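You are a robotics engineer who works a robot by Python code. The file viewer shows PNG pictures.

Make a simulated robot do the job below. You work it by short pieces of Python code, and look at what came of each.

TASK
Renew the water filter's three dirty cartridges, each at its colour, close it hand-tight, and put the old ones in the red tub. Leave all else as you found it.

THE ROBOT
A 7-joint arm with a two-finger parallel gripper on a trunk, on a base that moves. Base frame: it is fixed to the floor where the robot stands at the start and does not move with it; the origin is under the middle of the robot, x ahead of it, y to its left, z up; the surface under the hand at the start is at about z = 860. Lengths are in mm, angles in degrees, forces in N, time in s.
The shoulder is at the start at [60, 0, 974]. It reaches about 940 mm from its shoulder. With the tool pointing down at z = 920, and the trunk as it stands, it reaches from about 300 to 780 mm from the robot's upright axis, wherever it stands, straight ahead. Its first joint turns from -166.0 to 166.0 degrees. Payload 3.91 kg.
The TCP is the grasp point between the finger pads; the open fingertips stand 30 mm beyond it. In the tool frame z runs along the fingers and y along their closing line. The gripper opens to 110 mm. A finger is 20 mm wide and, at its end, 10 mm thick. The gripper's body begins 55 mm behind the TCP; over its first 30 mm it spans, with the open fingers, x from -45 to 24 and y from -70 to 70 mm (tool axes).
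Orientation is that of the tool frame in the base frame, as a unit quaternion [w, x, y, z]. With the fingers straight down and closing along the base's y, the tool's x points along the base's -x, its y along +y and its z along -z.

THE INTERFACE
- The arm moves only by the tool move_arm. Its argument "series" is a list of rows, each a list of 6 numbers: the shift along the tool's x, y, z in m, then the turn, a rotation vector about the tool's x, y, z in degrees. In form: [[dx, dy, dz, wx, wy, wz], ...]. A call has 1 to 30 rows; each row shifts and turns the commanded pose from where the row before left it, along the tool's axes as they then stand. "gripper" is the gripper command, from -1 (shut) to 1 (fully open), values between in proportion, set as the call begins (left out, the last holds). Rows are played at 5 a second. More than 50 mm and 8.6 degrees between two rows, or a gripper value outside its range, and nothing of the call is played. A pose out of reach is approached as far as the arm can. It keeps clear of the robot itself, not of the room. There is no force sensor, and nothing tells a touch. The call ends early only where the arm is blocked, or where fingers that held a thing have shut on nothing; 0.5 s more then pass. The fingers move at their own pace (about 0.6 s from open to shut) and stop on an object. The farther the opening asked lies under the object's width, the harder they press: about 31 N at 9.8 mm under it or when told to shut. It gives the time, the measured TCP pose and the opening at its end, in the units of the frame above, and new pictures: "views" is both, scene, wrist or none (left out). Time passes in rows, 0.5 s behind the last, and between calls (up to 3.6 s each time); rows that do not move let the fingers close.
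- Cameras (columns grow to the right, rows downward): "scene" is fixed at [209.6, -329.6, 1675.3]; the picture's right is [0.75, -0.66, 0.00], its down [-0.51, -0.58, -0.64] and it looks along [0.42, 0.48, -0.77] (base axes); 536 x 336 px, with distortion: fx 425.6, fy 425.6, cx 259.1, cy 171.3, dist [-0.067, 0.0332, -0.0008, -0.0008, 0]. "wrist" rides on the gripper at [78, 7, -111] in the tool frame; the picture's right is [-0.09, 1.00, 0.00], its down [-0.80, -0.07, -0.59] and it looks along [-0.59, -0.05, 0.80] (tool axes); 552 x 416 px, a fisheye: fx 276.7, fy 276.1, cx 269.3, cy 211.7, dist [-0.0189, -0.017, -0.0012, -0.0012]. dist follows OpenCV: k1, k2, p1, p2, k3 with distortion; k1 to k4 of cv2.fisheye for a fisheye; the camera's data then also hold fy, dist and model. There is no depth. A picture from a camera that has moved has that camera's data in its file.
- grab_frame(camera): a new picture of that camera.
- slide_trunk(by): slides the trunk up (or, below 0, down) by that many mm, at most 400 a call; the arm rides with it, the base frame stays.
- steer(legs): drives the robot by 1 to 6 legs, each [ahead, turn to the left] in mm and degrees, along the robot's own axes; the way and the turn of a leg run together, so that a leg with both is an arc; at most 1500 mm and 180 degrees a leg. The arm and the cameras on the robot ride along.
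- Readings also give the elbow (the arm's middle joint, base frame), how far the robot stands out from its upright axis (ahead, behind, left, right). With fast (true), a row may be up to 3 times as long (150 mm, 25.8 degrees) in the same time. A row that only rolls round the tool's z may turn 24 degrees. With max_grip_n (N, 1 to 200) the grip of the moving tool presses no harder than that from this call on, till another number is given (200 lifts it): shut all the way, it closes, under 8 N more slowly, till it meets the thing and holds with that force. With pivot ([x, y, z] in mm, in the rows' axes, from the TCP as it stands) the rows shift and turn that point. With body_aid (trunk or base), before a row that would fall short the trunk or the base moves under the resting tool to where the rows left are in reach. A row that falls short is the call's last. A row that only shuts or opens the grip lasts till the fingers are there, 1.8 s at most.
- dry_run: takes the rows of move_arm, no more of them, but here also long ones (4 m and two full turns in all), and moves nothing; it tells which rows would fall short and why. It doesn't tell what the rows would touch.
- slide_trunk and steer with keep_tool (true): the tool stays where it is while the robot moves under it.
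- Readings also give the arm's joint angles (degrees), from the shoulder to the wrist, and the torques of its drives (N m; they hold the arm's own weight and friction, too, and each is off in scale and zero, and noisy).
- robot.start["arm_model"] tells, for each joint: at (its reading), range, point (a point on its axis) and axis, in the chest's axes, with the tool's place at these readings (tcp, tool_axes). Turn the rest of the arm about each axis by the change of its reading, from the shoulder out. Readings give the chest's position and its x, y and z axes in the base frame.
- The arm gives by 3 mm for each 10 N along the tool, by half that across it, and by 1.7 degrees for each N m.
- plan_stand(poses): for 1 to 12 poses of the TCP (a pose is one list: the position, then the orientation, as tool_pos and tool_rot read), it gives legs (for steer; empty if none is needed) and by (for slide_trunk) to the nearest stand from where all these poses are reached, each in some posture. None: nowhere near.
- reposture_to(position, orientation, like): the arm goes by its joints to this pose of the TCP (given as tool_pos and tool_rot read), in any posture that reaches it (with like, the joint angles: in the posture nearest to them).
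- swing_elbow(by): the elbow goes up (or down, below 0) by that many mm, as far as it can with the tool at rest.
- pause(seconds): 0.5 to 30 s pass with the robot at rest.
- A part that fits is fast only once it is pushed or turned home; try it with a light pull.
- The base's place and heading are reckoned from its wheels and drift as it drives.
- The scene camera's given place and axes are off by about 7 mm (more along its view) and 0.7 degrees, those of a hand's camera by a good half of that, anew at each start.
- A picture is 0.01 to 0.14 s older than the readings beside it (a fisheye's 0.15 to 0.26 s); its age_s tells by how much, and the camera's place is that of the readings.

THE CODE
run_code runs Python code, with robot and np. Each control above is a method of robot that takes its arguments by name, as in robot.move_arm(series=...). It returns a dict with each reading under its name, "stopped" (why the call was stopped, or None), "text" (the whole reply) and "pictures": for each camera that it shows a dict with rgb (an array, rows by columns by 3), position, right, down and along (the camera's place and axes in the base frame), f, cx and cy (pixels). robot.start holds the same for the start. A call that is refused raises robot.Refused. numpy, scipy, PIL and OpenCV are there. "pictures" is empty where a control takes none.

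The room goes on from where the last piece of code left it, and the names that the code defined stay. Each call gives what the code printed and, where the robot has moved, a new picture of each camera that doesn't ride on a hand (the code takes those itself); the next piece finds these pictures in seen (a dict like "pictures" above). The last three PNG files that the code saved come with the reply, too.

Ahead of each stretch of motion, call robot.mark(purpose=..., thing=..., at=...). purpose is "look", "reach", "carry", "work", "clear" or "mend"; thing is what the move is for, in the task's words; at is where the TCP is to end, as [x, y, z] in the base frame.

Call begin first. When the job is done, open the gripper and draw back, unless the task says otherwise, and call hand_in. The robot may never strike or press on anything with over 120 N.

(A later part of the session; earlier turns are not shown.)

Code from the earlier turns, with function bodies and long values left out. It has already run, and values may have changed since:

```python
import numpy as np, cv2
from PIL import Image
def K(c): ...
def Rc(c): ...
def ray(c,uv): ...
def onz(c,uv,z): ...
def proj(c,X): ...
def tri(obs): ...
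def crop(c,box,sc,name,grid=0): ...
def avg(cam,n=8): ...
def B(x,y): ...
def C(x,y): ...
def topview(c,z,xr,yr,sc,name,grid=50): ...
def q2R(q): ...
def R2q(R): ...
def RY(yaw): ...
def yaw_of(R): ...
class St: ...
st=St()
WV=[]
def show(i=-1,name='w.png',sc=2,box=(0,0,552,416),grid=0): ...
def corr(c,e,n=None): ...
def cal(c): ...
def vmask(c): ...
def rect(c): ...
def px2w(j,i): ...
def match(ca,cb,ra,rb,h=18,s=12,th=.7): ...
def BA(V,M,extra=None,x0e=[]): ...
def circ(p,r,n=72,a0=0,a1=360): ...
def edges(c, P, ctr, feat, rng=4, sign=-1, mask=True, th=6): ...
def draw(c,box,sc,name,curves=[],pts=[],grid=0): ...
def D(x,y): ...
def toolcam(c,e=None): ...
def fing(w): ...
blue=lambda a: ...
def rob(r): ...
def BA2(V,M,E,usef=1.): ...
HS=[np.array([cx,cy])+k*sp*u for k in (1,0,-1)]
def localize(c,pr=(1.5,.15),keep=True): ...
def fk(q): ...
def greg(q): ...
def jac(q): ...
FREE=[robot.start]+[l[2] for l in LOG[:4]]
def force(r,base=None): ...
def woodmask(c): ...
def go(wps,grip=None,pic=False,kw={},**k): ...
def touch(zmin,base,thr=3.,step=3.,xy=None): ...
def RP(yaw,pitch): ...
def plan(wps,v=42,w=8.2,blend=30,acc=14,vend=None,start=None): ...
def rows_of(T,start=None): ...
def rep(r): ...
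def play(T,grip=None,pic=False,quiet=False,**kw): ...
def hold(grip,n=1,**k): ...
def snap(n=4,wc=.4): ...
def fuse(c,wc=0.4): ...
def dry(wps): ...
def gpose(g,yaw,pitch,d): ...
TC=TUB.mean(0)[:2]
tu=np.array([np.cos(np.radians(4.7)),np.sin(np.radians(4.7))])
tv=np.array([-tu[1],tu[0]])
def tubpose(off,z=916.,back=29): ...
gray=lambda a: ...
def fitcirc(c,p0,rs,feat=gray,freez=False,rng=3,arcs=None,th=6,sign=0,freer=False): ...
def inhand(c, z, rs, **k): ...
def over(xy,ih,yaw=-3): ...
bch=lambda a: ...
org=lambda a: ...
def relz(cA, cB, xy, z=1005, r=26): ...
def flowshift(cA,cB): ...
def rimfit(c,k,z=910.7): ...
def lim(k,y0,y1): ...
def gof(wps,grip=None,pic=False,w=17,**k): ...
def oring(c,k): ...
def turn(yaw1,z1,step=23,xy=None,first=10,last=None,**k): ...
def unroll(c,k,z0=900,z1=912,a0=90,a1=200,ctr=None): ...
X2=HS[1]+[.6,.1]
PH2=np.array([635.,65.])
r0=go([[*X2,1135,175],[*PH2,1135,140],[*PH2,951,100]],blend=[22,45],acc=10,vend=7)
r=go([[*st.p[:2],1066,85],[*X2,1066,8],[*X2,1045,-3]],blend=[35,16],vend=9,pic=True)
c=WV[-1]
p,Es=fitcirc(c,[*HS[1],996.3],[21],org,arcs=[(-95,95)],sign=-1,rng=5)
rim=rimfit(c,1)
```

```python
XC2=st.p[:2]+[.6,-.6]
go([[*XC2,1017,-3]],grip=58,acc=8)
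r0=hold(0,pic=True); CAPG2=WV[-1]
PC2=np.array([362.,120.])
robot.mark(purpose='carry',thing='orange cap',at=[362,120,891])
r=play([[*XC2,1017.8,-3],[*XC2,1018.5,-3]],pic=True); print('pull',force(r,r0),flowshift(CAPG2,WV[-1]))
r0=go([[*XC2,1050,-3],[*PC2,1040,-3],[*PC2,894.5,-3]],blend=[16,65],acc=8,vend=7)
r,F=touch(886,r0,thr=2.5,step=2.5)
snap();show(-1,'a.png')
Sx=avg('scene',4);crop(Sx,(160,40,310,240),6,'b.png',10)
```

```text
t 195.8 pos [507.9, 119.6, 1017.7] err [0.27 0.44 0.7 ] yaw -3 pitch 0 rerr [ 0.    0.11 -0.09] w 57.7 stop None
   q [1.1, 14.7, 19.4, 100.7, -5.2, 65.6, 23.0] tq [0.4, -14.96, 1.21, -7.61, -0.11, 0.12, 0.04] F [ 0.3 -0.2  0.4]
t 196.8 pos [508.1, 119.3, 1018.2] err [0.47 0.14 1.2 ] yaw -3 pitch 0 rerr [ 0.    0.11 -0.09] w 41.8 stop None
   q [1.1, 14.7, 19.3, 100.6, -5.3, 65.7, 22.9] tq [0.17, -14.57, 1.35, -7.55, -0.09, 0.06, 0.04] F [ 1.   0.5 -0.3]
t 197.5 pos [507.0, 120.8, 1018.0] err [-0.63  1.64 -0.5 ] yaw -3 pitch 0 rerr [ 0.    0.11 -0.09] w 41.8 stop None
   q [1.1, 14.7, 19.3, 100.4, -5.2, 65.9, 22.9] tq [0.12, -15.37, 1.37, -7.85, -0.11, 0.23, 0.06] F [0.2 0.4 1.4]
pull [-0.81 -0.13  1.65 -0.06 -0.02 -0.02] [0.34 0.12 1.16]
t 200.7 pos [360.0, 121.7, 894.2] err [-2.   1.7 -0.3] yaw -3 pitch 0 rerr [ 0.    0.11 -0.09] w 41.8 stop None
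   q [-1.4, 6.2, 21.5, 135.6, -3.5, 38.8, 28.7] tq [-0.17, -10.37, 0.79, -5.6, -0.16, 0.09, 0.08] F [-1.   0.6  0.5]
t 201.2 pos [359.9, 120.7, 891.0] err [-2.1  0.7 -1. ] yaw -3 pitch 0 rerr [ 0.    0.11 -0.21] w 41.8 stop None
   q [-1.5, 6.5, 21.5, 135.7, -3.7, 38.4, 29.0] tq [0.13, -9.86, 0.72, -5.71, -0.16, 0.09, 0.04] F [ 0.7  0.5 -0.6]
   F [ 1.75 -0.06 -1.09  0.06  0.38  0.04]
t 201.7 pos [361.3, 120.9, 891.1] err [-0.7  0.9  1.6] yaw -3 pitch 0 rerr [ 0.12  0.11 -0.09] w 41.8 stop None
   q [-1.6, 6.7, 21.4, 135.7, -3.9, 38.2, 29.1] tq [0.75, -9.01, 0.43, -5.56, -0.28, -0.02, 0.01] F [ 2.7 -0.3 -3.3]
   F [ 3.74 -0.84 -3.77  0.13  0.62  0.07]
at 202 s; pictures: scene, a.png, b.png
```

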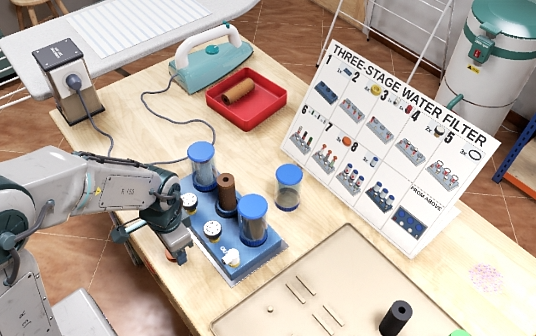

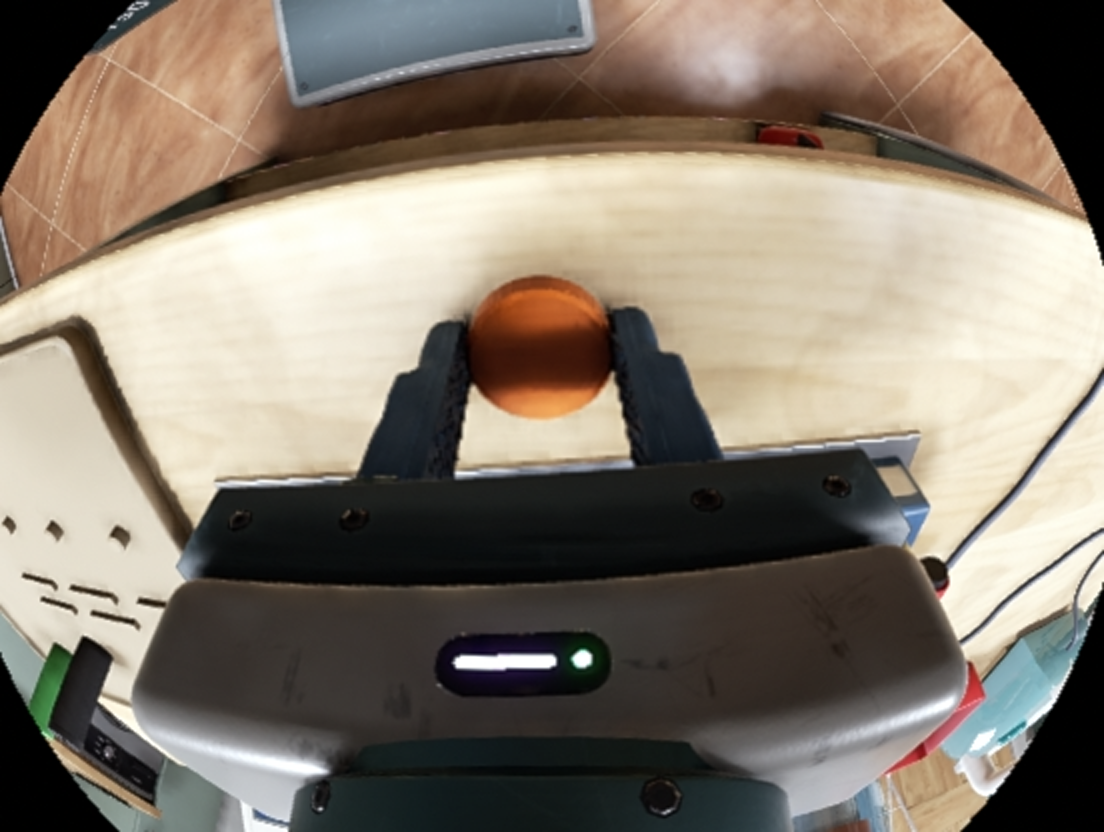

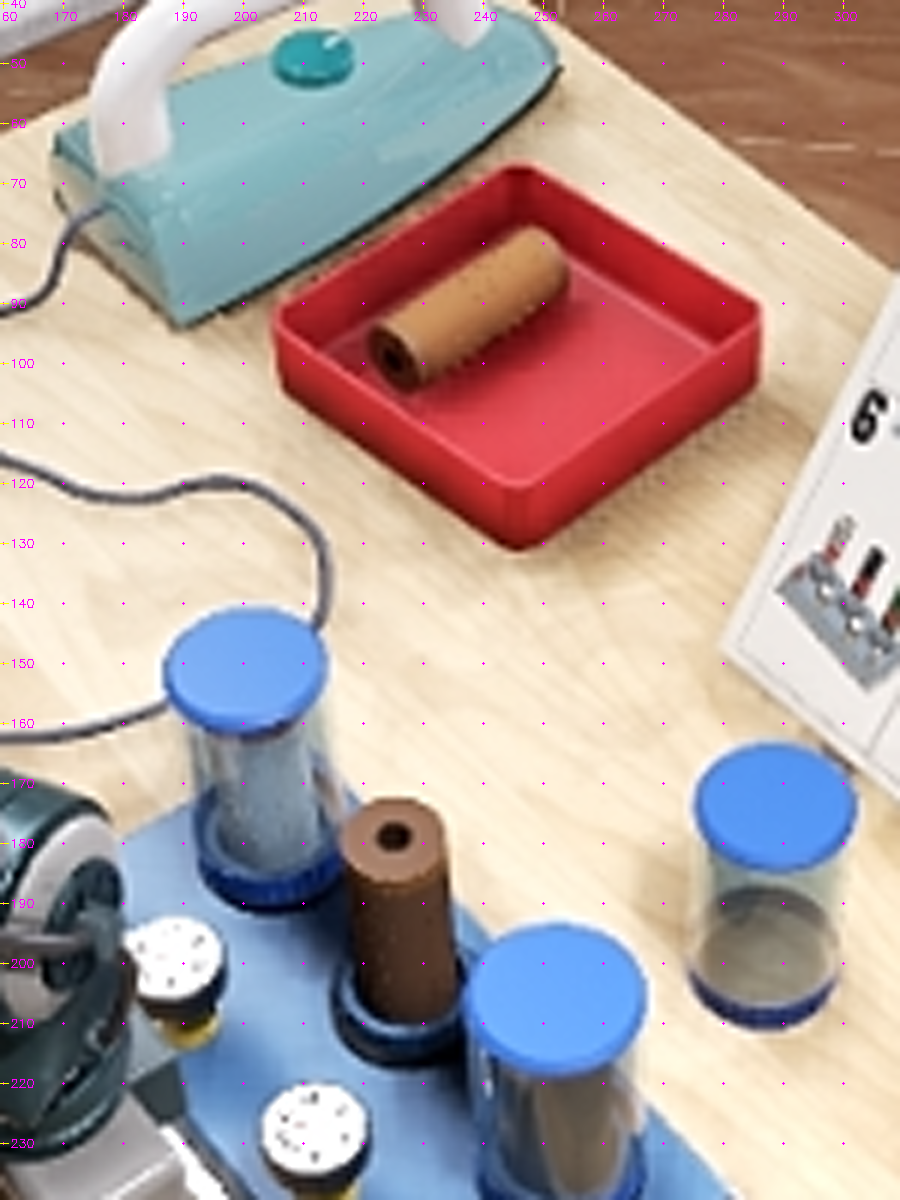

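```python
for uv in [(224.7,99),(249.5,83)]:
    q=onz(cal(Sx),uv,879.5)[:2]-TC; print(q@tu,q@tv)
robot.mark(purpose='clear',thing='orange cap',at=[362,120,950])
play([[*PC2,891.5,-3]],grip=56)
g=gpose([*XC2,978],-3,-20,15)
robot.mark(purpose='reach',thing='second dirty cartridge',at=[float(x) for x in g[:3]])
r=go([[*PC2,1058,-3,-3],[g[0]+4,g[1],1064,-3,-20],g],blend=[70,33],vend=9,pic=True); FREE.append(r); c=WV[-1]
p,Es=fitcirc(c,[*HS[1],993],[18,6],freez=True,rng=4); print(c['fp']); cOld2=c
draw(c,(200,90,340,250),7,'b.png',[circ(p,18)],Es)
assert abs(p[1]-c['fp'][1])<2.5
r0=hold(0,pic=True); cA=WV[-1]
robot.mark(purpose='work',thing='second dirty cartridge (pull out)',at=[float(g[0]),float(g[1]),1060])
r=play([[g[0],g[1],g[2]+d,-3,-20] for d in (.8,1.6)],pic=True); print('pull',force(r,r0),force(st.last,r0),flowshift(cA,WV[-1]))
```

```text
-44.536151274962755 39.65068155241115
52.59636721873648 38.31103739368452
t 202.4 pos [361.3, 121.9, 891.4] err [-0.7  1.9 -0.1] yaw -3 pitch 0 rerr [ 0.11 -0.   -0.21] w 55.8 stop None
   q [-1.6, 6.7, 21.5, 135.5, -3.9, 38.4, 29.2] tq [0.21, -10.34, 0.88, -5.65, -0.11, 0.09, 0.03] F [-0.4  0.1  0.4]
t 205.2 pos [511.4, 118.2, 992.1] err [-1.36 -0.69  0.  ] yaw -3 pitch -20 rerr [ 0.03  0.06 -0.15] w 55.8 stop None
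   q [1.8, 27.3, 19.9, 88.8, -2.0, 84.2, 21.1] tq [0.63, -18.76, 1.79, -6.99, -0.04, 0.44, 0.02] F [-0.5 -0.9 -0.1]
fit [506.43 119.61 993.53] dr 0.00 n [46, 48] rms 0.15
[512.13 118.94 992.16]
t 206.6 pos [511.4, 118.1, 992.5] err [-1.36 -0.79  0.4 ] yaw -3 pitch -20 rerr [ 0.03  0.06 -0.15] w 35.3 stop None
   q [1.8, 27.3, 19.9, 88.8, -2.1, 84.2, 21.2] tq [0.27, -18.36, 2.04, -7.22, 0.06, 0.42, 0.03] F [ 1.4  0.4 -0.1]
t 207.4 pos [512.5, 119.2, 993.9] err [-0.26  0.31  0.2 ] yaw -3 pitch -20 rerr [ 0.03  0.06 -0.15] w 35.3 stop None
   q [1.8, 27.3, 19.9, 88.6, -2.0, 84.4, 21.2] tq [0.09, -19.32, 2.13, -7.56, 0.04, 0.6, 0.07] F [0.7 0.5 1.7]
pull [-0.71  0.09  1.82 -0.12 -0.1  -0.  ] [-1.03 -0.31  0.8  -0.02 -0.17 -0.01] [0.22 0.39 1.09]
at 208 s; pictures: scene, b.png
```

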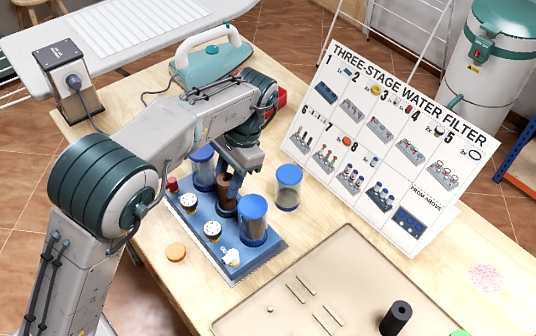

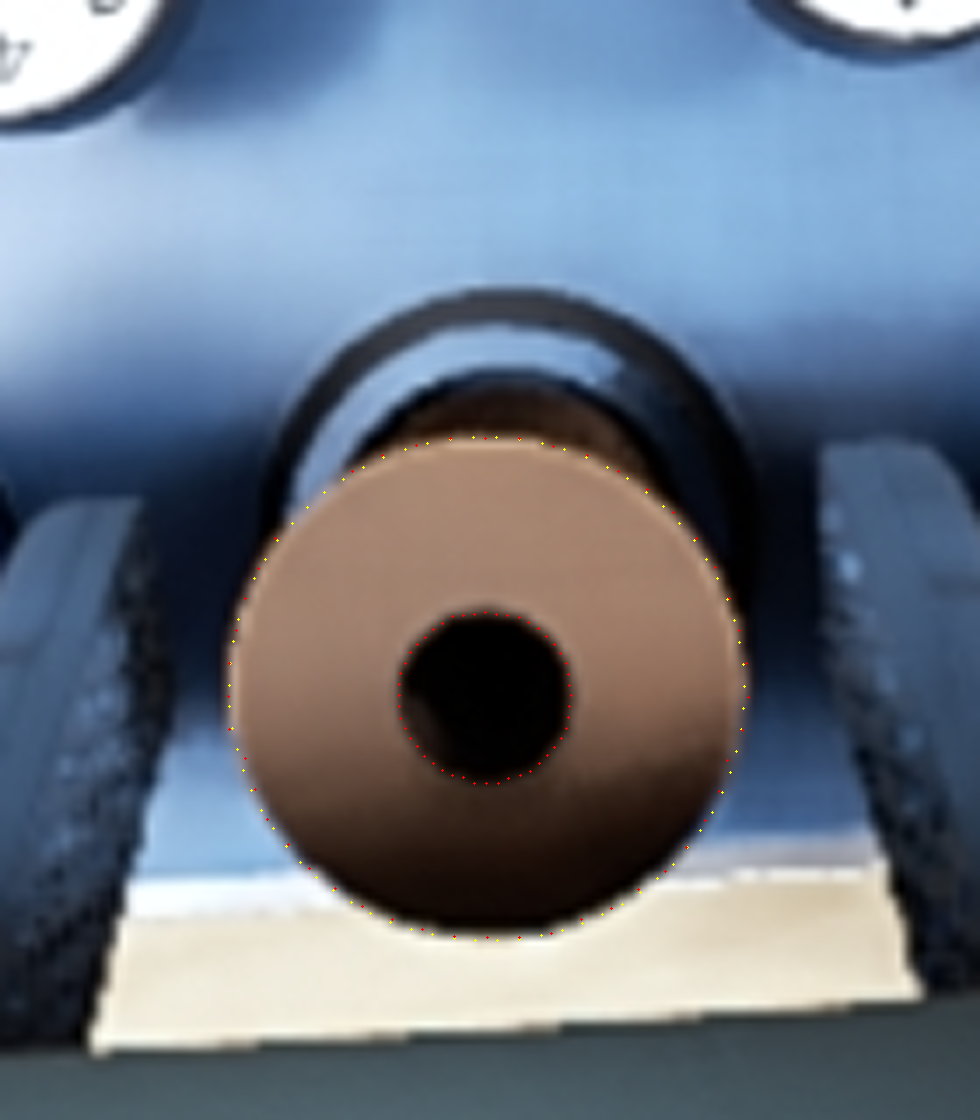

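```python
def box(x,y,z,n=5): return np.array(np.meshgrid(np.linspace(*x,n),np.linspace(*y,n+2),np.linspace(*z,n))).reshape(3,-1).T
def handpts(w): return np.vstack([box((-10,10),(w/2,w/2+15),(-55,30)),box((-10,10),(-w/2-15,-w/2),(-55,30)),box((-45,24),(-70,70),(-110,-55)),box((-65,50),(-50,50),(-220,-110)),box((55,105),(-15,30),(-140,-95))])
def cartpts(pitch=-20,d=15,top=15):
    ax=RP(0,pitch).inv().apply([0,0,-1]); e1=np.cross([0,1,0],ax)
    return np.array([np.array([0,0,d])+t*ax+18*(np.cos(a)*e1+np.sin(a)*np.array([0,1,0])) for t in np.linspace(-top,100-top,8) for a in np.linspace(0,6.28,12)])
def clear(T,pts,cyl):
    out={}
    T=np.vstack([T[:-1]*(1-f)+T[1:]*f for f in (0,.33,.66,1)])
    X=np.vstack([RP(t[3],t[4]).apply(pts)+t[:3] for t in T])
    for n,(xy,r,zt) in cyl.items():
        dr=np.linalg.norm(X[:,:2]-xy,axis=1)-r; dz=X[:,2]-zt
        out[n]=round(float(np.where((dr>0)&(dz>0),np.hypot(dr,dz),np.maximum(dr,dz)).min()),1)
    db=(730+.37*(X[:,2]-860)-X[:,0])*.93; out['board']=round(float(np.maximum(db,np.maximum(X[:,1]-200,-230-X[:,1])).min()),1)
    return out
OB={'h1':(HS[0],30,1006),'h3':(HS[2],30,1006),'g1':([440,168],19,936),'g2':([435,79],19,936),'e1':([440,238],20,934),'e2':([428,9],20,934)}
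tp=tubpose(-3,z=915.5)
wp=[[g[0],g[1],1075,-3,-20],[595,150,1090,-1,-6],[650,300,1050,3,22],[tp[0]-8,tp[1],1005,4.7,45],tp]
T=plan(wp,blend=[35,45,60,42],acc=8,vend=8); d=robot.dry_run(series=rows_of(T))['text']
cl=clear(T,np.vstack([handpts(36),cartpts()]),dict(OB,ph=(PH2,31,966))); print(len(T),d,cl)
assert d.startswith('every') and min(cl.values())>10
robot.mark(purpose='carry',thing='second dirty cartridge to the red tub',at=[float(x) for x in tp[:3]])
r0=play(T)
snap();show(-1,'a.png')
Sx=avg('scene',4);crop(Sx,(160,40,310,210),7,'b.png')
```

```text
17 every row is in reach {'h1': 26.6, 'h3': 25.7, 'g1': 46.4, 'g2': 46.0, 'e1': 91.7, 'e2': 91.0, 'ph': 50.7, 'board': 63.2}
t 211.8 pos [741.5, 374.0, 927.0] err [-0.35 -0.8   0.89] yaw 5 pitch 45 rerr [-0.    0.29 -0.23] w 35.3 stop None
   q [-33.3, 50.2, 1.3, 65.1, -43.9, 31.4, 60.8] tq [-0.25, -25.59, 0.15, -8.21, -0.56, -0.27, 0.06] F [ 1.2  1.7 -0.9]
at 212 s; pictures: scene, a.png, b.png
```

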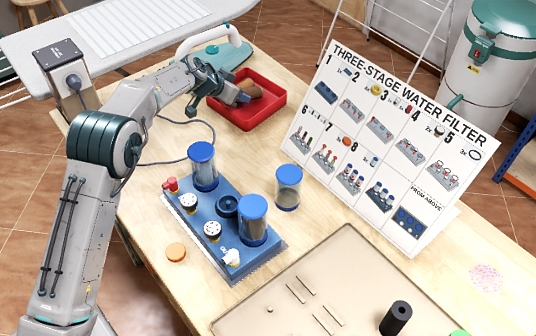

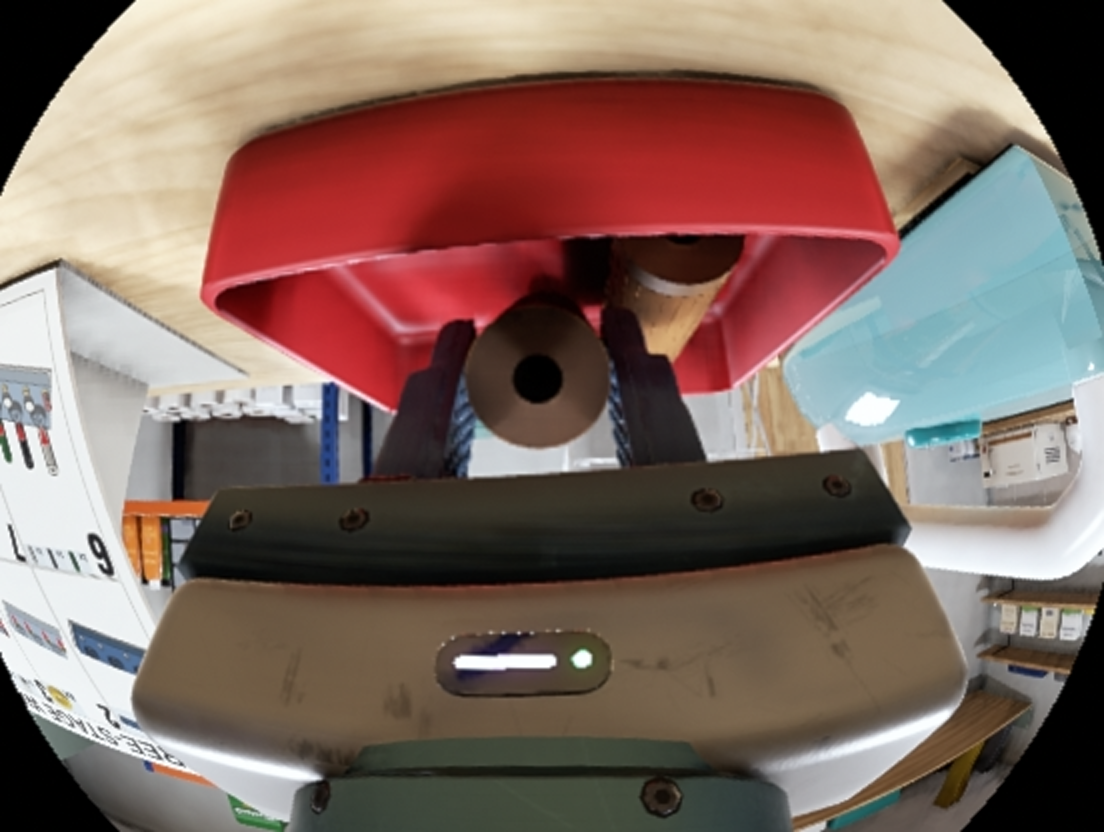

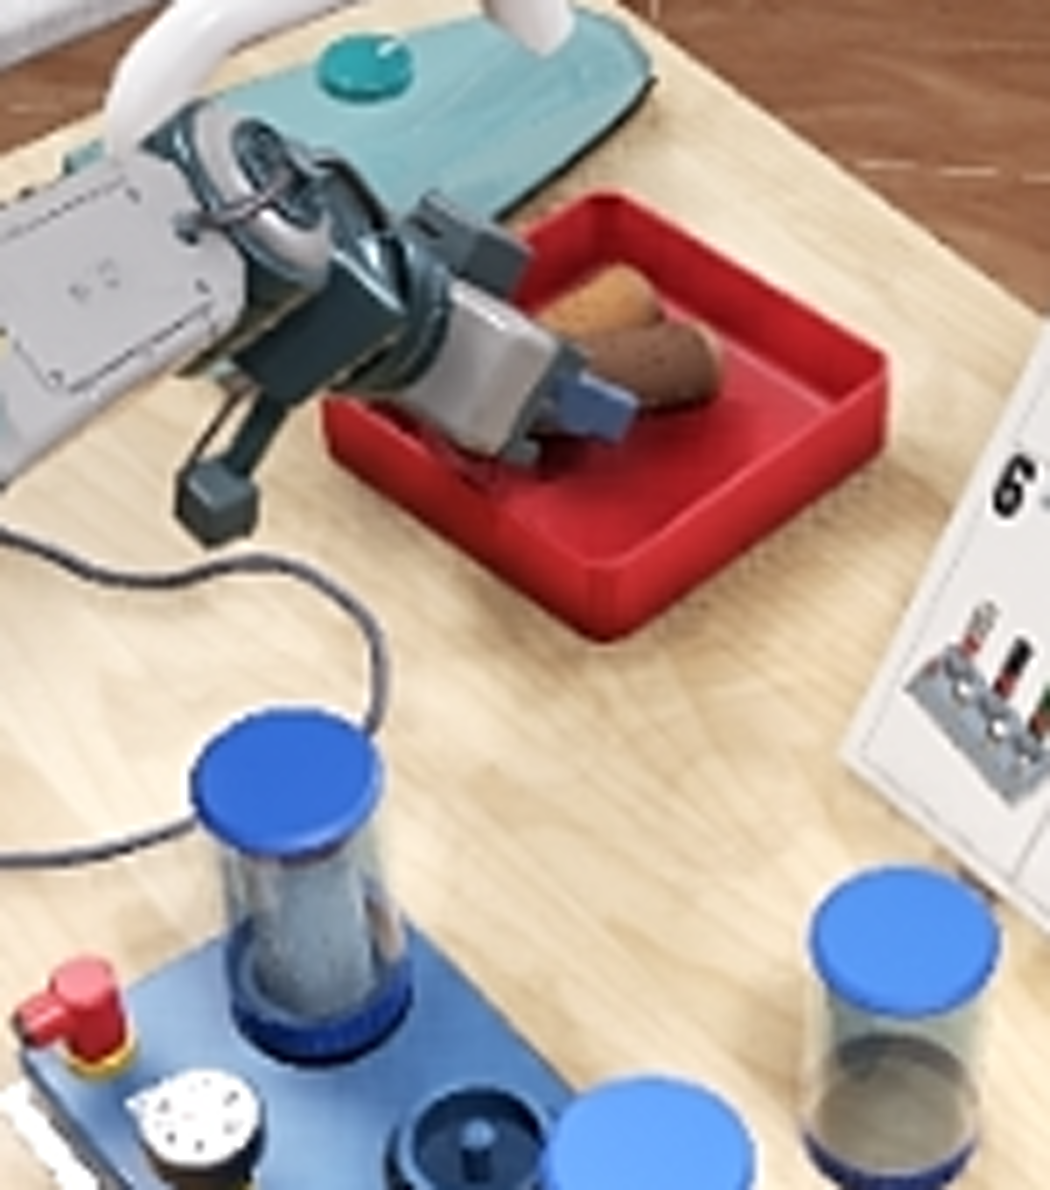

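```python
BK=np.array([567.6,-282.9])
wp=[[tp[0]-45,tp[1]-4,1015,4.7,40],[610,240,1085,-3,10],[BK[0]+5,BK[1]+70,1065,-3,0],[*BK,1015,-3,0]]
T=plan(wp,blend=[50,100,60],v=48,vend=10); d=robot.dry_run(series=rows_of(T))['text']
cl=clear(T,handpts(52),dict(OB,ph=(PH2,31,966),bk=(BK,18,963))); print(len(T),d,cl)
assert d.startswith('every') and min(cl.values())>15
robot.mark(purpose='clear',thing='second dirty cartridge',at=[float(x) for x in wp[0][:3]])
hold(46)
robot.mark(purpose='reach',thing='new black cartridge',at=[*map(float,BK),958])
r=play(T,grip=52,pic=True); FREE.append(r); c=WV[-1]
p,Es=fitcirc(c,[*BK,962.5],[18,6],freez=True,rng=5,th=3); p,Es=fitcirc(c,[*p[:2],962.5],[18,6],th=3); print(c['fp'])
draw(c,(215,80,325,200),8,'a.png',[circ(p,18),circ(p-[0,0,100],18)],Es); show(-1,'c.png')
Sx=avg('scene',4);crop(Sx,(160,40,310,230),6,'b.png')
```

```text
20 every row is in reach {'h1': 73.8, 'h3': 64.0, 'g1': 177.2, 'g2': 172.3, 'e1': 146.8, 'e2': 171.2, 'ph': 79.6, 'bk': 23.4, 'board': 90.8}
t 212.3 pos [741.9, 374.3, 926.5] err [ 0.05 -0.5   0.39] yaw 5 pitch 45 rerr [ 0.01  0.03 -0.23] w 46.4 stop None
   q [-33.5, 50.3, 1.0, 65.1, -44.1, 31.2, 61.1] tq [0.48, -26.21, 0.51, -8.28, -0.47, -0.21, 0.03] F [1.  0.5 0.2]
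t 216.7 pos [565.6, -282.9, 1013.2] err [-2.   0.  -1.8] yaw -3 pitch 0 rerr [-0.11  0.12 -0.09] w 52.3 stop None
   q [33.5, 31.8, 6.8, 73.9, -3.8, 74.5, -23.7] tq [0.12, -21.61, 0.83, -7.86, -0.21, 0.05, 0.1] F [-0.4  0.4  0.3]
fit [ 571.37 -285.33  961.13] dr 0.00 n [44, 36] rms 0.22
fit [ 570.7  -285.22  962.5 ] dr 0.00 n [44, 36] rms 0.23
[ 565.92 -282.82 1014.53]
at 217 s; pictures: scene, a.png, c.png, b.png
```

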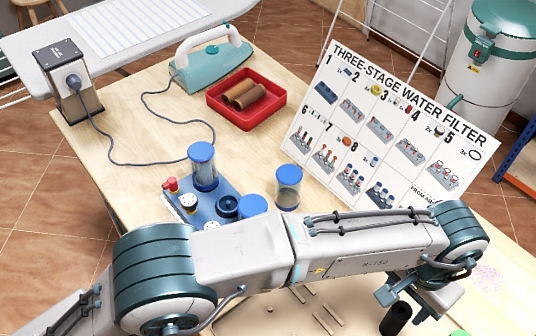

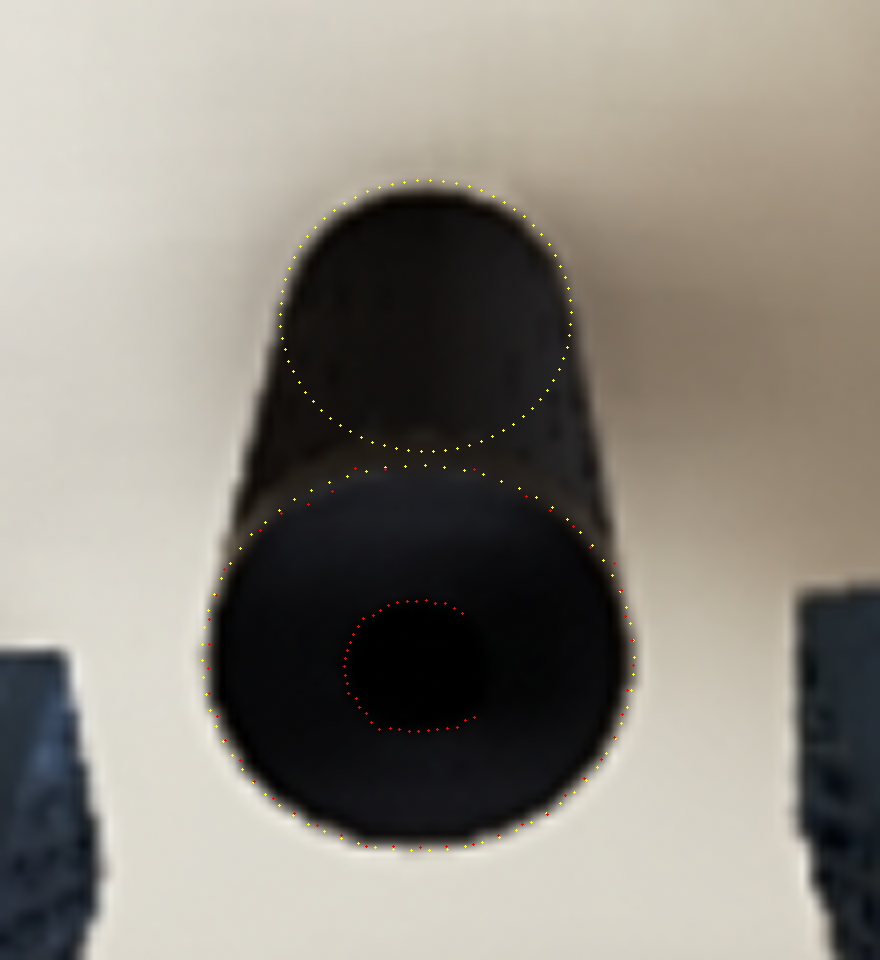

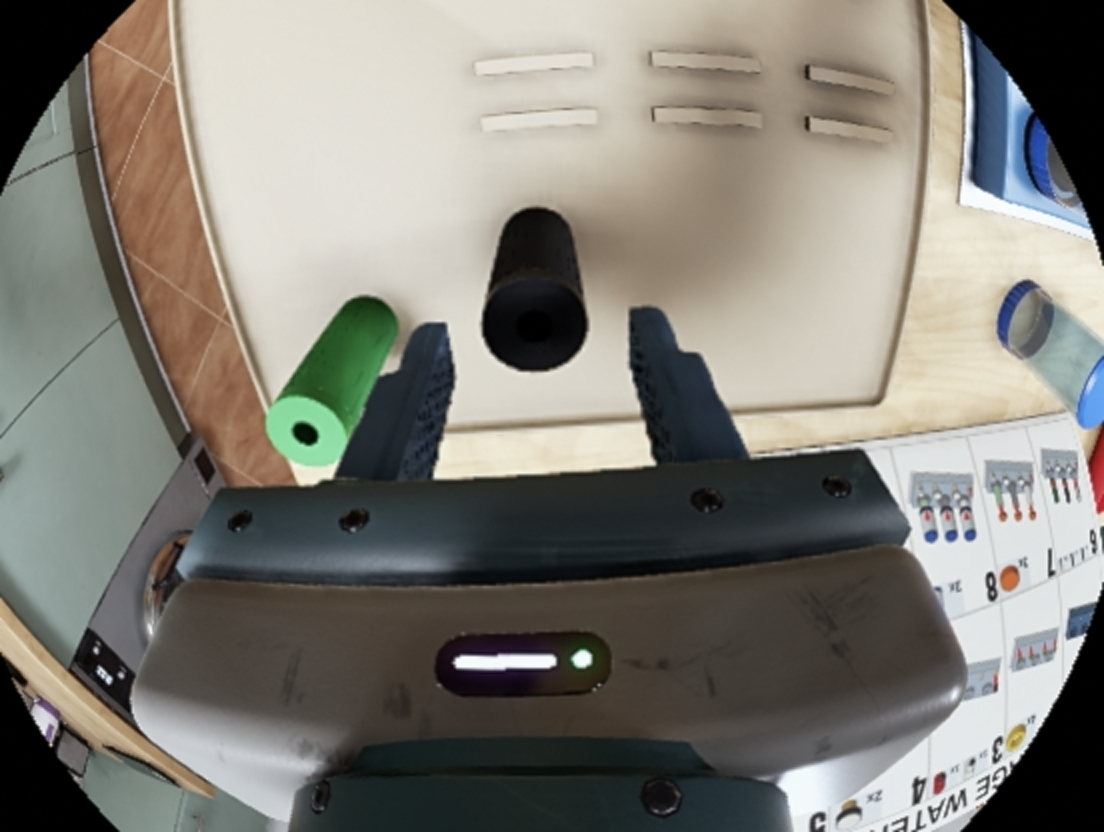

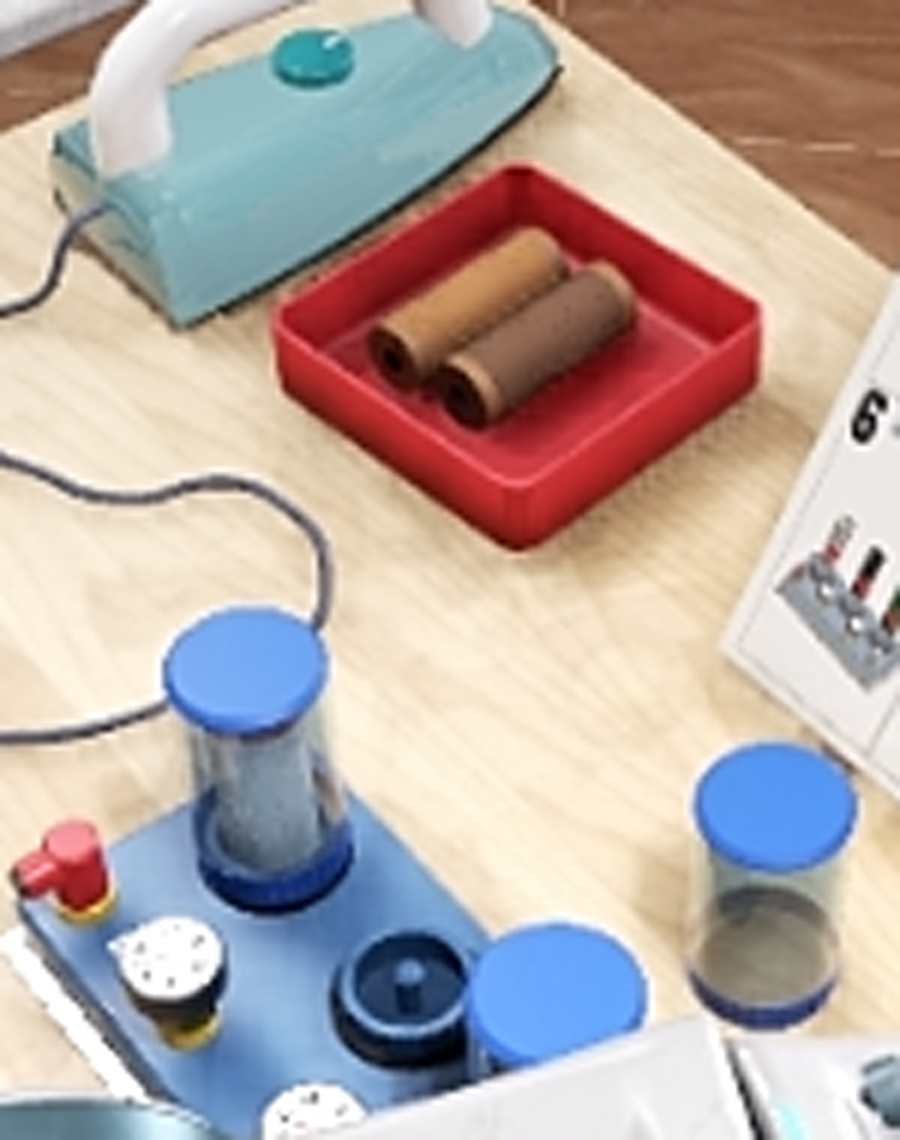

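```python
GN=onz(cal(c),D(305,433),962.5); GN,_=fitcirc(c,GN,[18,6]); GN=GN[:2]+(c['cp']-c['fp'])[:2]; print(GN)
gxy=st.p[:2]+(p-c['fp'])[:2]
go([[*gxy,1001,-3],[*gxy,958.3,-3]],blend=8,acc=8,v=25)
hold(0,pic=True); cG=WV[-1]
ih,Es=inhand(cG,-5,[18,6],rng=5,arcs=[(100,260),(0,360)],th=3)
ib,Eb=fitcirc(toolcam(cG),[ih[0],ih[1],95],[18],arcs=[(-75,75)],sign=1,freer=True)
draw(toolcam(cG),(200,90,340,250),6,'a.png',[circ(ih,18),circ(ih+[0,0,100],18)],Es+Eb)
xy=over(XC2+[0,.5],ih)
T=plan([[*gxy,1075,-3],[530,-40,1135,-3],[*xy,1130,-3],[*xy,1016.5,-3]],blend=[50,70,30],v=46,acc=12,vend=8)
cl=clear(T,np.vstack([handpts(36),cartpts(0,0,5)]),dict(OB,ph=(PH2,31,966),gn=(GN,18,963))); print(cl); assert min(cl.values())>12
robot.mark(purpose='carry',thing='new black cartridge',at=[*map(float,xy),988])
r0=play(T,pic=True); c=WV[-1]
rim=rimfit(c,1); po,_=oring(c,1); ih2,Es=inhand(c,-5,[18,6],rng=4,arcs=[(100,260),(0,360)],th=3)
cb=c['fp']+c['fR'].apply([ih[0],ih[1],95]); print('bottom',cb,'corr',(rim-cb)[:2])
draw(c,(225,80,315,160),12,'b.png',[circ(rim,24.8),circ(cb,18)])
```

```text
fit [ 602.67 -383.38  962.5 ] dr 0.00 n [36, 48] rms 0.22
[ 604.35 -383.46]
t 218.6 pos [570.0, -285.4, 957.5] err [-2.38 -0.1  -0.8 ] yaw -3 pitch 0 rerr [-0.11  0.12 -0.21] w 52.3 stop None
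   q [33.2, 34.7, 6.3, 78.4, -4.1, 67.1, -23.3] tq [0.31, -21.83, 0.99, -7.48, -0.15, 0.08, 0.05] F [-0.  -0.  -0.3]
t 219.4 pos [570.0, -285.5, 957.5] err [-2.38 -0.2  -0.8 ] yaw -3 pitch 0 rerr [-0.11  0.12 -0.21] w 34.9 stop None
   q [33.2, 34.7, 6.3, 78.4, -4.1, 67.1, -23.3] tq [0.16, -21.47, 1.2, -7.71, -0.11, 0.16, 0.06] F [ 1.9 -0.8 -0. ]
fit [ 0.43  0.04 -5.  ] dr 0.00 n [24, 7] rms 0.16
fit [-0.92  0.28 95.  ] dr -0.31 n [48] rms 0.10
{'h1': 26.1, 'h3': 26.2, 'g1': 46.5, 'g2': 46.6, 'e1': 98.8, 'e2': 98.8, 'ph': 89.2, 'gn': 50.9, 'board': 135.4}
t 223.4 pos [507.8, 118.7, 1017.2] err [-0.26 -0.89  0.7 ] yaw -3 pitch 0 rerr [-0.11  0.12 -0.21] w 34.9 stop None
   q [2.4, 15.0, 20.8, 100.4, -5.9, 65.8, 23.4] tq [0.24, -15.64, 1.31, -7.48, -0.13, 0.06, 0.02] F [-1.6 -0.5  0.5]
fit [507.52 120.25 910.7 ] dr 0.00 n [48] rms 0.17
fit [507.56 120.38 897.5 ] dr 0.00 n [48] rms 0.14
fit [ 0.34  0.04 -5.  ] dr 0.00 n [23, 6] rms 0.16
bottom [507.27 119.52 922.08] corr [0.26 0.73]
at 224 s; pictures: scene, a.png, b.png
```

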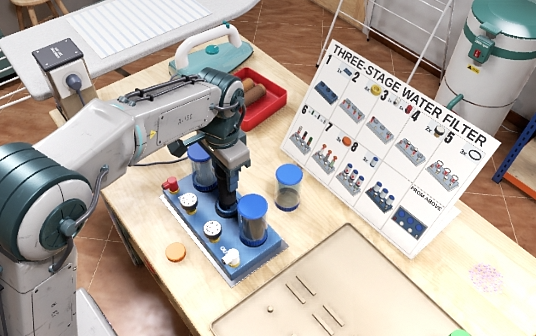

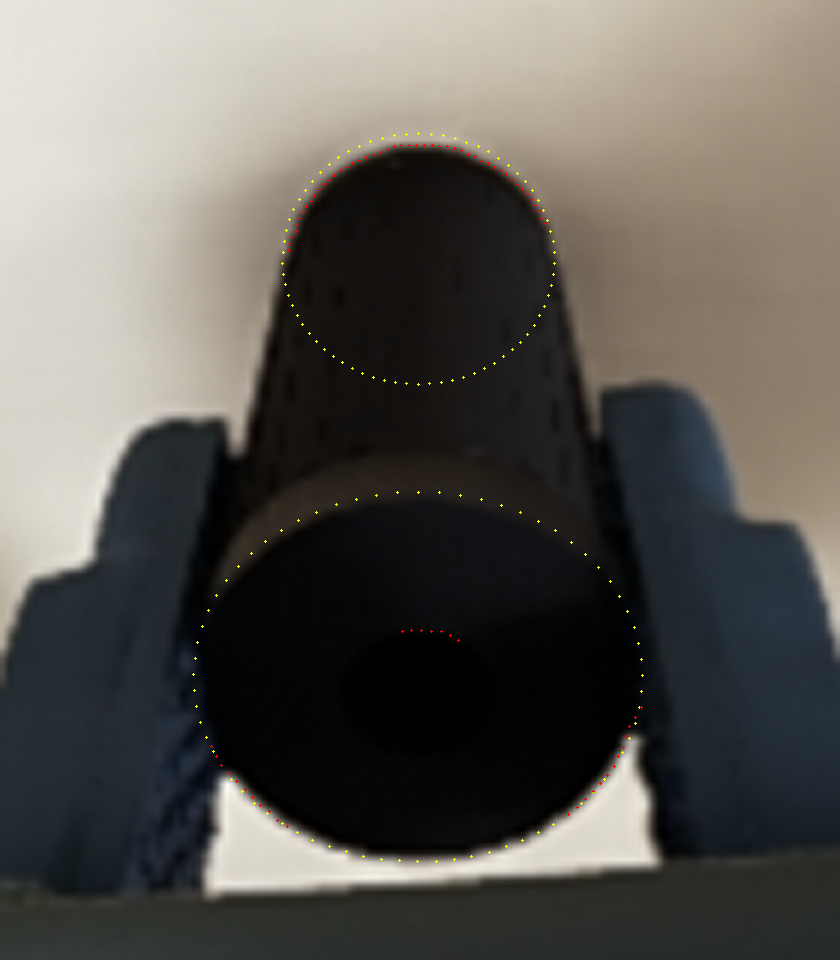

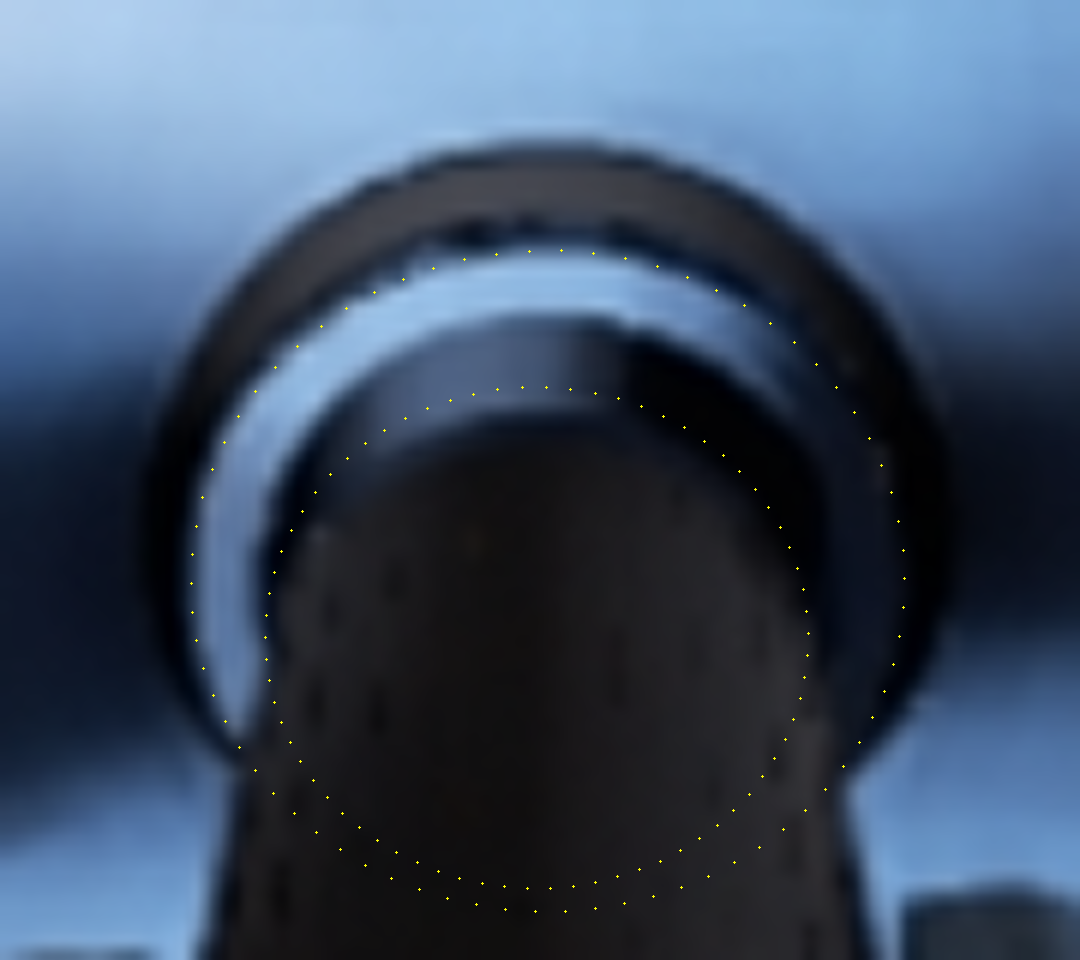

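```python
def insert(xy,r0):
    r=play([[*xy,z,-3] for z in (1015,1011,1006,1002)]); F=force(r,r0); print(F)
    if F[2]<-3 or r['tool_pos'][2]>1005: return False
    r=play([[*xy,z,-3] for z in (997,991.5,987,984)]); F=force(r,r0); print(F)
    return r['tool_pos'][2]<990 and F[2]<-4
xy=st.p[:2]+[-.95,.55]
ok=insert(xy,r0); print(ok)
if ok:
    robot.mark(purpose='clear',thing='new black cartridge',at=[*map(float,xy),1040])
    play([[*xy,988,-3]],grip=56); st.last=robot.pause(seconds=.5); cE=snap()
    pc,Es=fitcirc(cE,[*HS[1],993],[17.8,6],rng=4,th=3); fitcirc(cE,[*HS[1],993],[17.8,6],rng=4,th=3,freez=True); rimE=rimfit(cE,1); print(pc-rimE)
    draw(cE,(200,90,340,250),6,'a.png',[circ(pc,18),circ(rimE,24.8)],Es)
```

```text
t 225.0 pos [505.8, 120.3, 1001.1] err [-1.31  0.16 -0.9 ] yaw -3 pitch 0 rerr [-0.23  0.12 -0.21] w 34.9 stop None
   q [2.0, 15.6, 20.7, 102.1, -6.4, 63.5, 24.0] tq [-0.07, -15.27, 1.75, -8.0, 0.18, 0.25, 0.01] F [1.4 1.1 1.8]
[ 2.96  1.59  1.24 -0.06  0.9   0.01]
t 226.0 pos [506.0, 119.9, 989.5] err [-1.11 -0.24  5.5 ] yaw -3 pitch 0 rerr [-0.23  0.12 -0.21] w 34.9 stop None
   q [1.9, 16.5, 20.5, 103.3, -6.7, 61.5, 24.2] tq [-0.29, -10.08, 1.39, -5.06, 0.1, -0.49, 0.01] F [  4.4   2.3 -10.6]
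[  5.97   2.75 -11.24  -0.13   0.8    0.01]
True
t 226.8 pos [506.8, 121.0, 988.6] err [-0.31  0.86  0.6 ] yaw -3 pitch 0 rerr [-0.23  0.12 -0.21] w 55.8 stop None
   q [1.8, 16.6, 20.5, 103.3, -6.7, 61.5, 24.3] tq [0.37, -15.75, 1.48, -7.14, -0.13, 0.06, 0.07] F [-1.4 -0.4  0.2]
fit [506.61 119.66 993.  ] dr 0.00 n [36, 0] rms 0.14
fit [506.3  119.71 993.55] dr 0.00 n [35, 0] rms 0.12
fit [507.21 119.61 910.7 ] dr 0.00 n [43] rms 0.14
[-0.59  0.04 82.3 ]
at 227 s; pictures: scene, a.png
```

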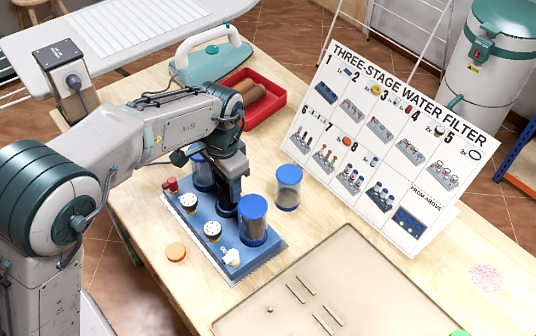

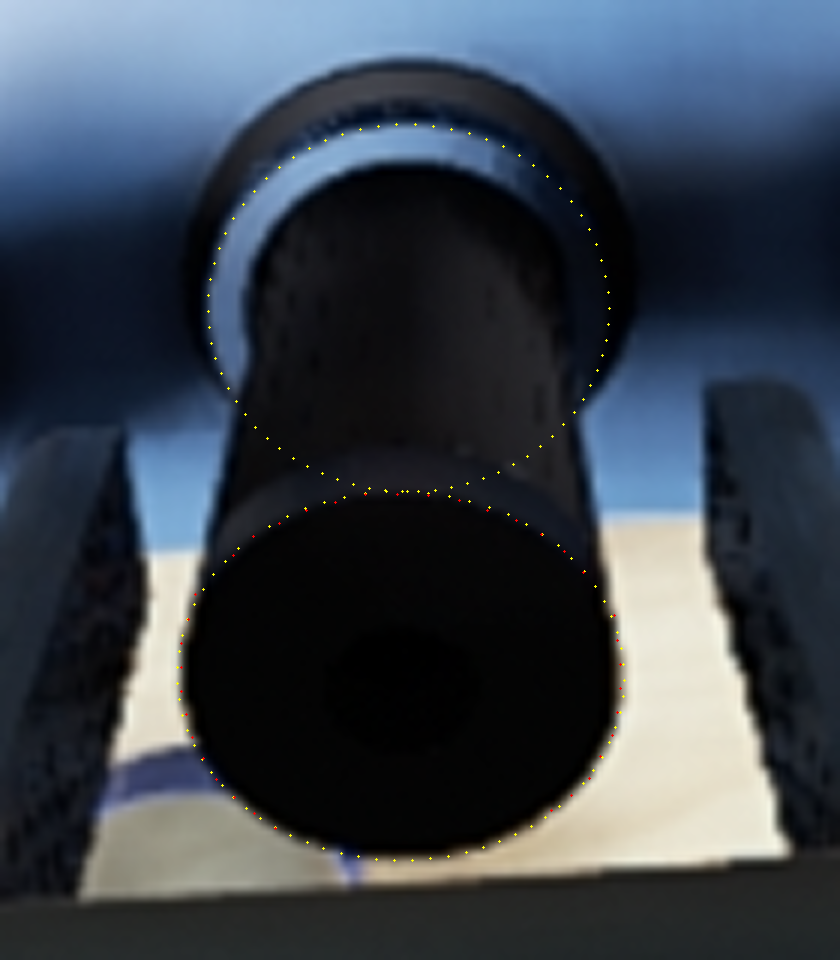

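```python
def fetchcap(k,PC,zs,pc,rimE):
    xy0=st.p[:2].copy()
    robot.mark(purpose='reach',thing='orange cap',at=[*map(float,PC),zs+32])
    r=go([[*xy0,1052,-3],[*PC,1040,-3],[*PC,zs+65,-3]],blend=[22,60],vend=9,pic=True); FREE.append(r); c=WV[-1]
    p,Es=fitcirc(c,[*PC,zs+11],[21],org,arcs=[(-95,95)],sign=-1,rng=6); print(c['fp'])
    draw(c,(210,90,330,210),6,'a.png',[circ(p,21)],Es)
    assert len(Es[0])>40 and np.linalg.norm(p[:2]-PC)<5
    gxy=st.p[:2]+(p[:2]-c['fp'][:2])
    go([[*gxy,zs+32,-3]],acc=8)
    r=hold(0,pic=True); assert 40<r['gripper_width']<44
    ih,Es=inhand(WV[-1],20.7,[21],feat=org,arcs=[(100,260)],sign=-1,rng=4)
    xy=over(pc[:2]+[.5,0],ih)
    robot.mark(purpose='carry',thing='orange cap onto the new cartridge',at=[*map(float,xy),1017])
    r0=go([[*gxy,1060,-3],[*xy,1062,-3],[*xy,1030.5,-3]],blend=[65,22],acc=12,vend=7,pic=True); c=WV[-1]
    rim=rimfit(c,k); pcap,Es=fitcirc(c,[*HS[k],c['fp'][2]-20.7],[21],org,arcs=[(-80,80)],sign=-1,rng=4)
    dxy=(rim+(pc-rimE)*.7-pcap)[:2]; print('correction',dxy)
    draw(c,(210,75,330,225),6,'b.png',[circ(rim,24.8),circ(pcap,21)],Es)
    return r0,dxy
def presscap(r0,dxy,ref):
    xy=st.p[:2]+dxy
    robot.mark(purpose='work',thing='orange cap (press on)',at=[*map(float,xy),1016])
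    r=play([[*xy,z,-3] for z in (1028,1024,1020.5)]); F=force(r,r0); print(F)
    assert F[2]>-3.5
    r=play([[*xy,z,-3] for z in (1016.5,1012.5)],pic=True); print(force(r,r0)); c=WV[-1]
    print('hand vs first grip',flowshift(ref,c))
    Image.fromarray(np.hstack([crop(k,(210,75,330,225),6,None,10) for k in (ref,c)])).save('c.png')
r0,dxy=fetchcap(1,PC2+[-.5,1],859.5,pc,rimE)
assert np.linalg.norm(dxy)<2.5
presscap(r0,dxy,CAPG2)
```

```text
t 229.7 pos [362.1, 123.3, 924.7] err [0.6 2.3 0.2] yaw -3 pitch 0 rerr [-0.23  0.12 -0.21] w 55.8 stop None
   q [0.1, 2.7, 22.9, 133.1, -1.8, 44.6, 27.1] tq [0.08, -9.56, 0.46, -6.33, -0.07, 0.17, 0.02] F [-0.6 -0.1  1.5]
fit [360.39 121.29 870.5 ] dr 0.00 n [48] rms 0.12
[361.65 122.55 924.3 ]
t 231.4 pos [359.4, 121.3, 891.5] err [-0.84  1.56  0.  ] yaw -3 pitch 0 rerr [-0.23  0.12 -0.21] w 55.8 stop None
   q [-0.6, 6.6, 22.6, 135.6, -4.3, 38.6, 29.6] tq [0.29, -10.1, 0.82, -5.57, -0.13, 0.07, 0.05] F [-0.1  0.1 -0.6]
t 232.4 pos [359.4, 121.0, 891.1] err [-0.84  1.26 -0.4 ] yaw -3 pitch 0 rerr [ 0.11 -0.23 -0.09] w 42.2 stop None
   q [-0.4, 6.3, 22.6, 136.1, -3.9, 38.0, 29.1] tq [0.25, -9.32, 0.67, -5.64, -0.17, 0.11, 0.07] F [ 1.6  0.7 -2.1]
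fit [ 0.38  0.17 20.7 ] dr 0.00 n [40] rms 0.15
t 235.1 pos [507.7, 119.5, 1029.8] err [ 0.22  0.03 -0.7 ] yaw -3 pitch 0 rerr [ 0.11 -0.12 -0.09] w 42.2 stop None
   q [3.2, 14.3, 21.8, 99.0, -5.7, 67.6, 23.1] tq [-0.14, -15.43, 1.18, -7.51, -0.19, 0.1, 0.1] F [-1.6  0.1  0.3]
fit [506.64 119.55 910.7 ] dr 0.00 n [44] rms 0.20
fit [ 507.08  119.78 1009.59] dr 0.00 n [47] rms 0.19
correction [-0.85 -0.2 ]
t 236.5 pos [506.5, 120.1, 1020.6] err [-0.13  0.83  0.1 ] yaw -3 pitch 0 rerr [ 0.11 -0.12 -0.09] w 42.2 stop None
   q [3.1, 14.5, 21.7, 100.4, -5.8, 66.0, 23.4] tq [0.19, -14.82, 1.34, -7.67, -0.14, 0.08, 0.07] F [0.5 0.3 0.2]
[ 2.05  0.23 -0.13  0.03  0.42  0.03]
t 237.2 pos [506.0, 120.3, 1018.7] err [-0.63  1.03  6.2 ] yaw -3 pitch 0 rerr [-0.   -0.11  0.02] w 42.2 stop None
   q [3.0, 14.7, 21.6, 100.7, -5.9, 65.5, 23.4] tq [0.69, -8.73, 0.22, -3.08, -0.33, -0.25, 0.0] F [  0.7  -1.1 -14.5]
[  2.29  -1.16 -14.89   0.26   0.09   0.1 ]
hand vs first grip [-0.13  0.6   0.6 ]
at 238 s; pictures: scene, a.png, b.png, c.png
```

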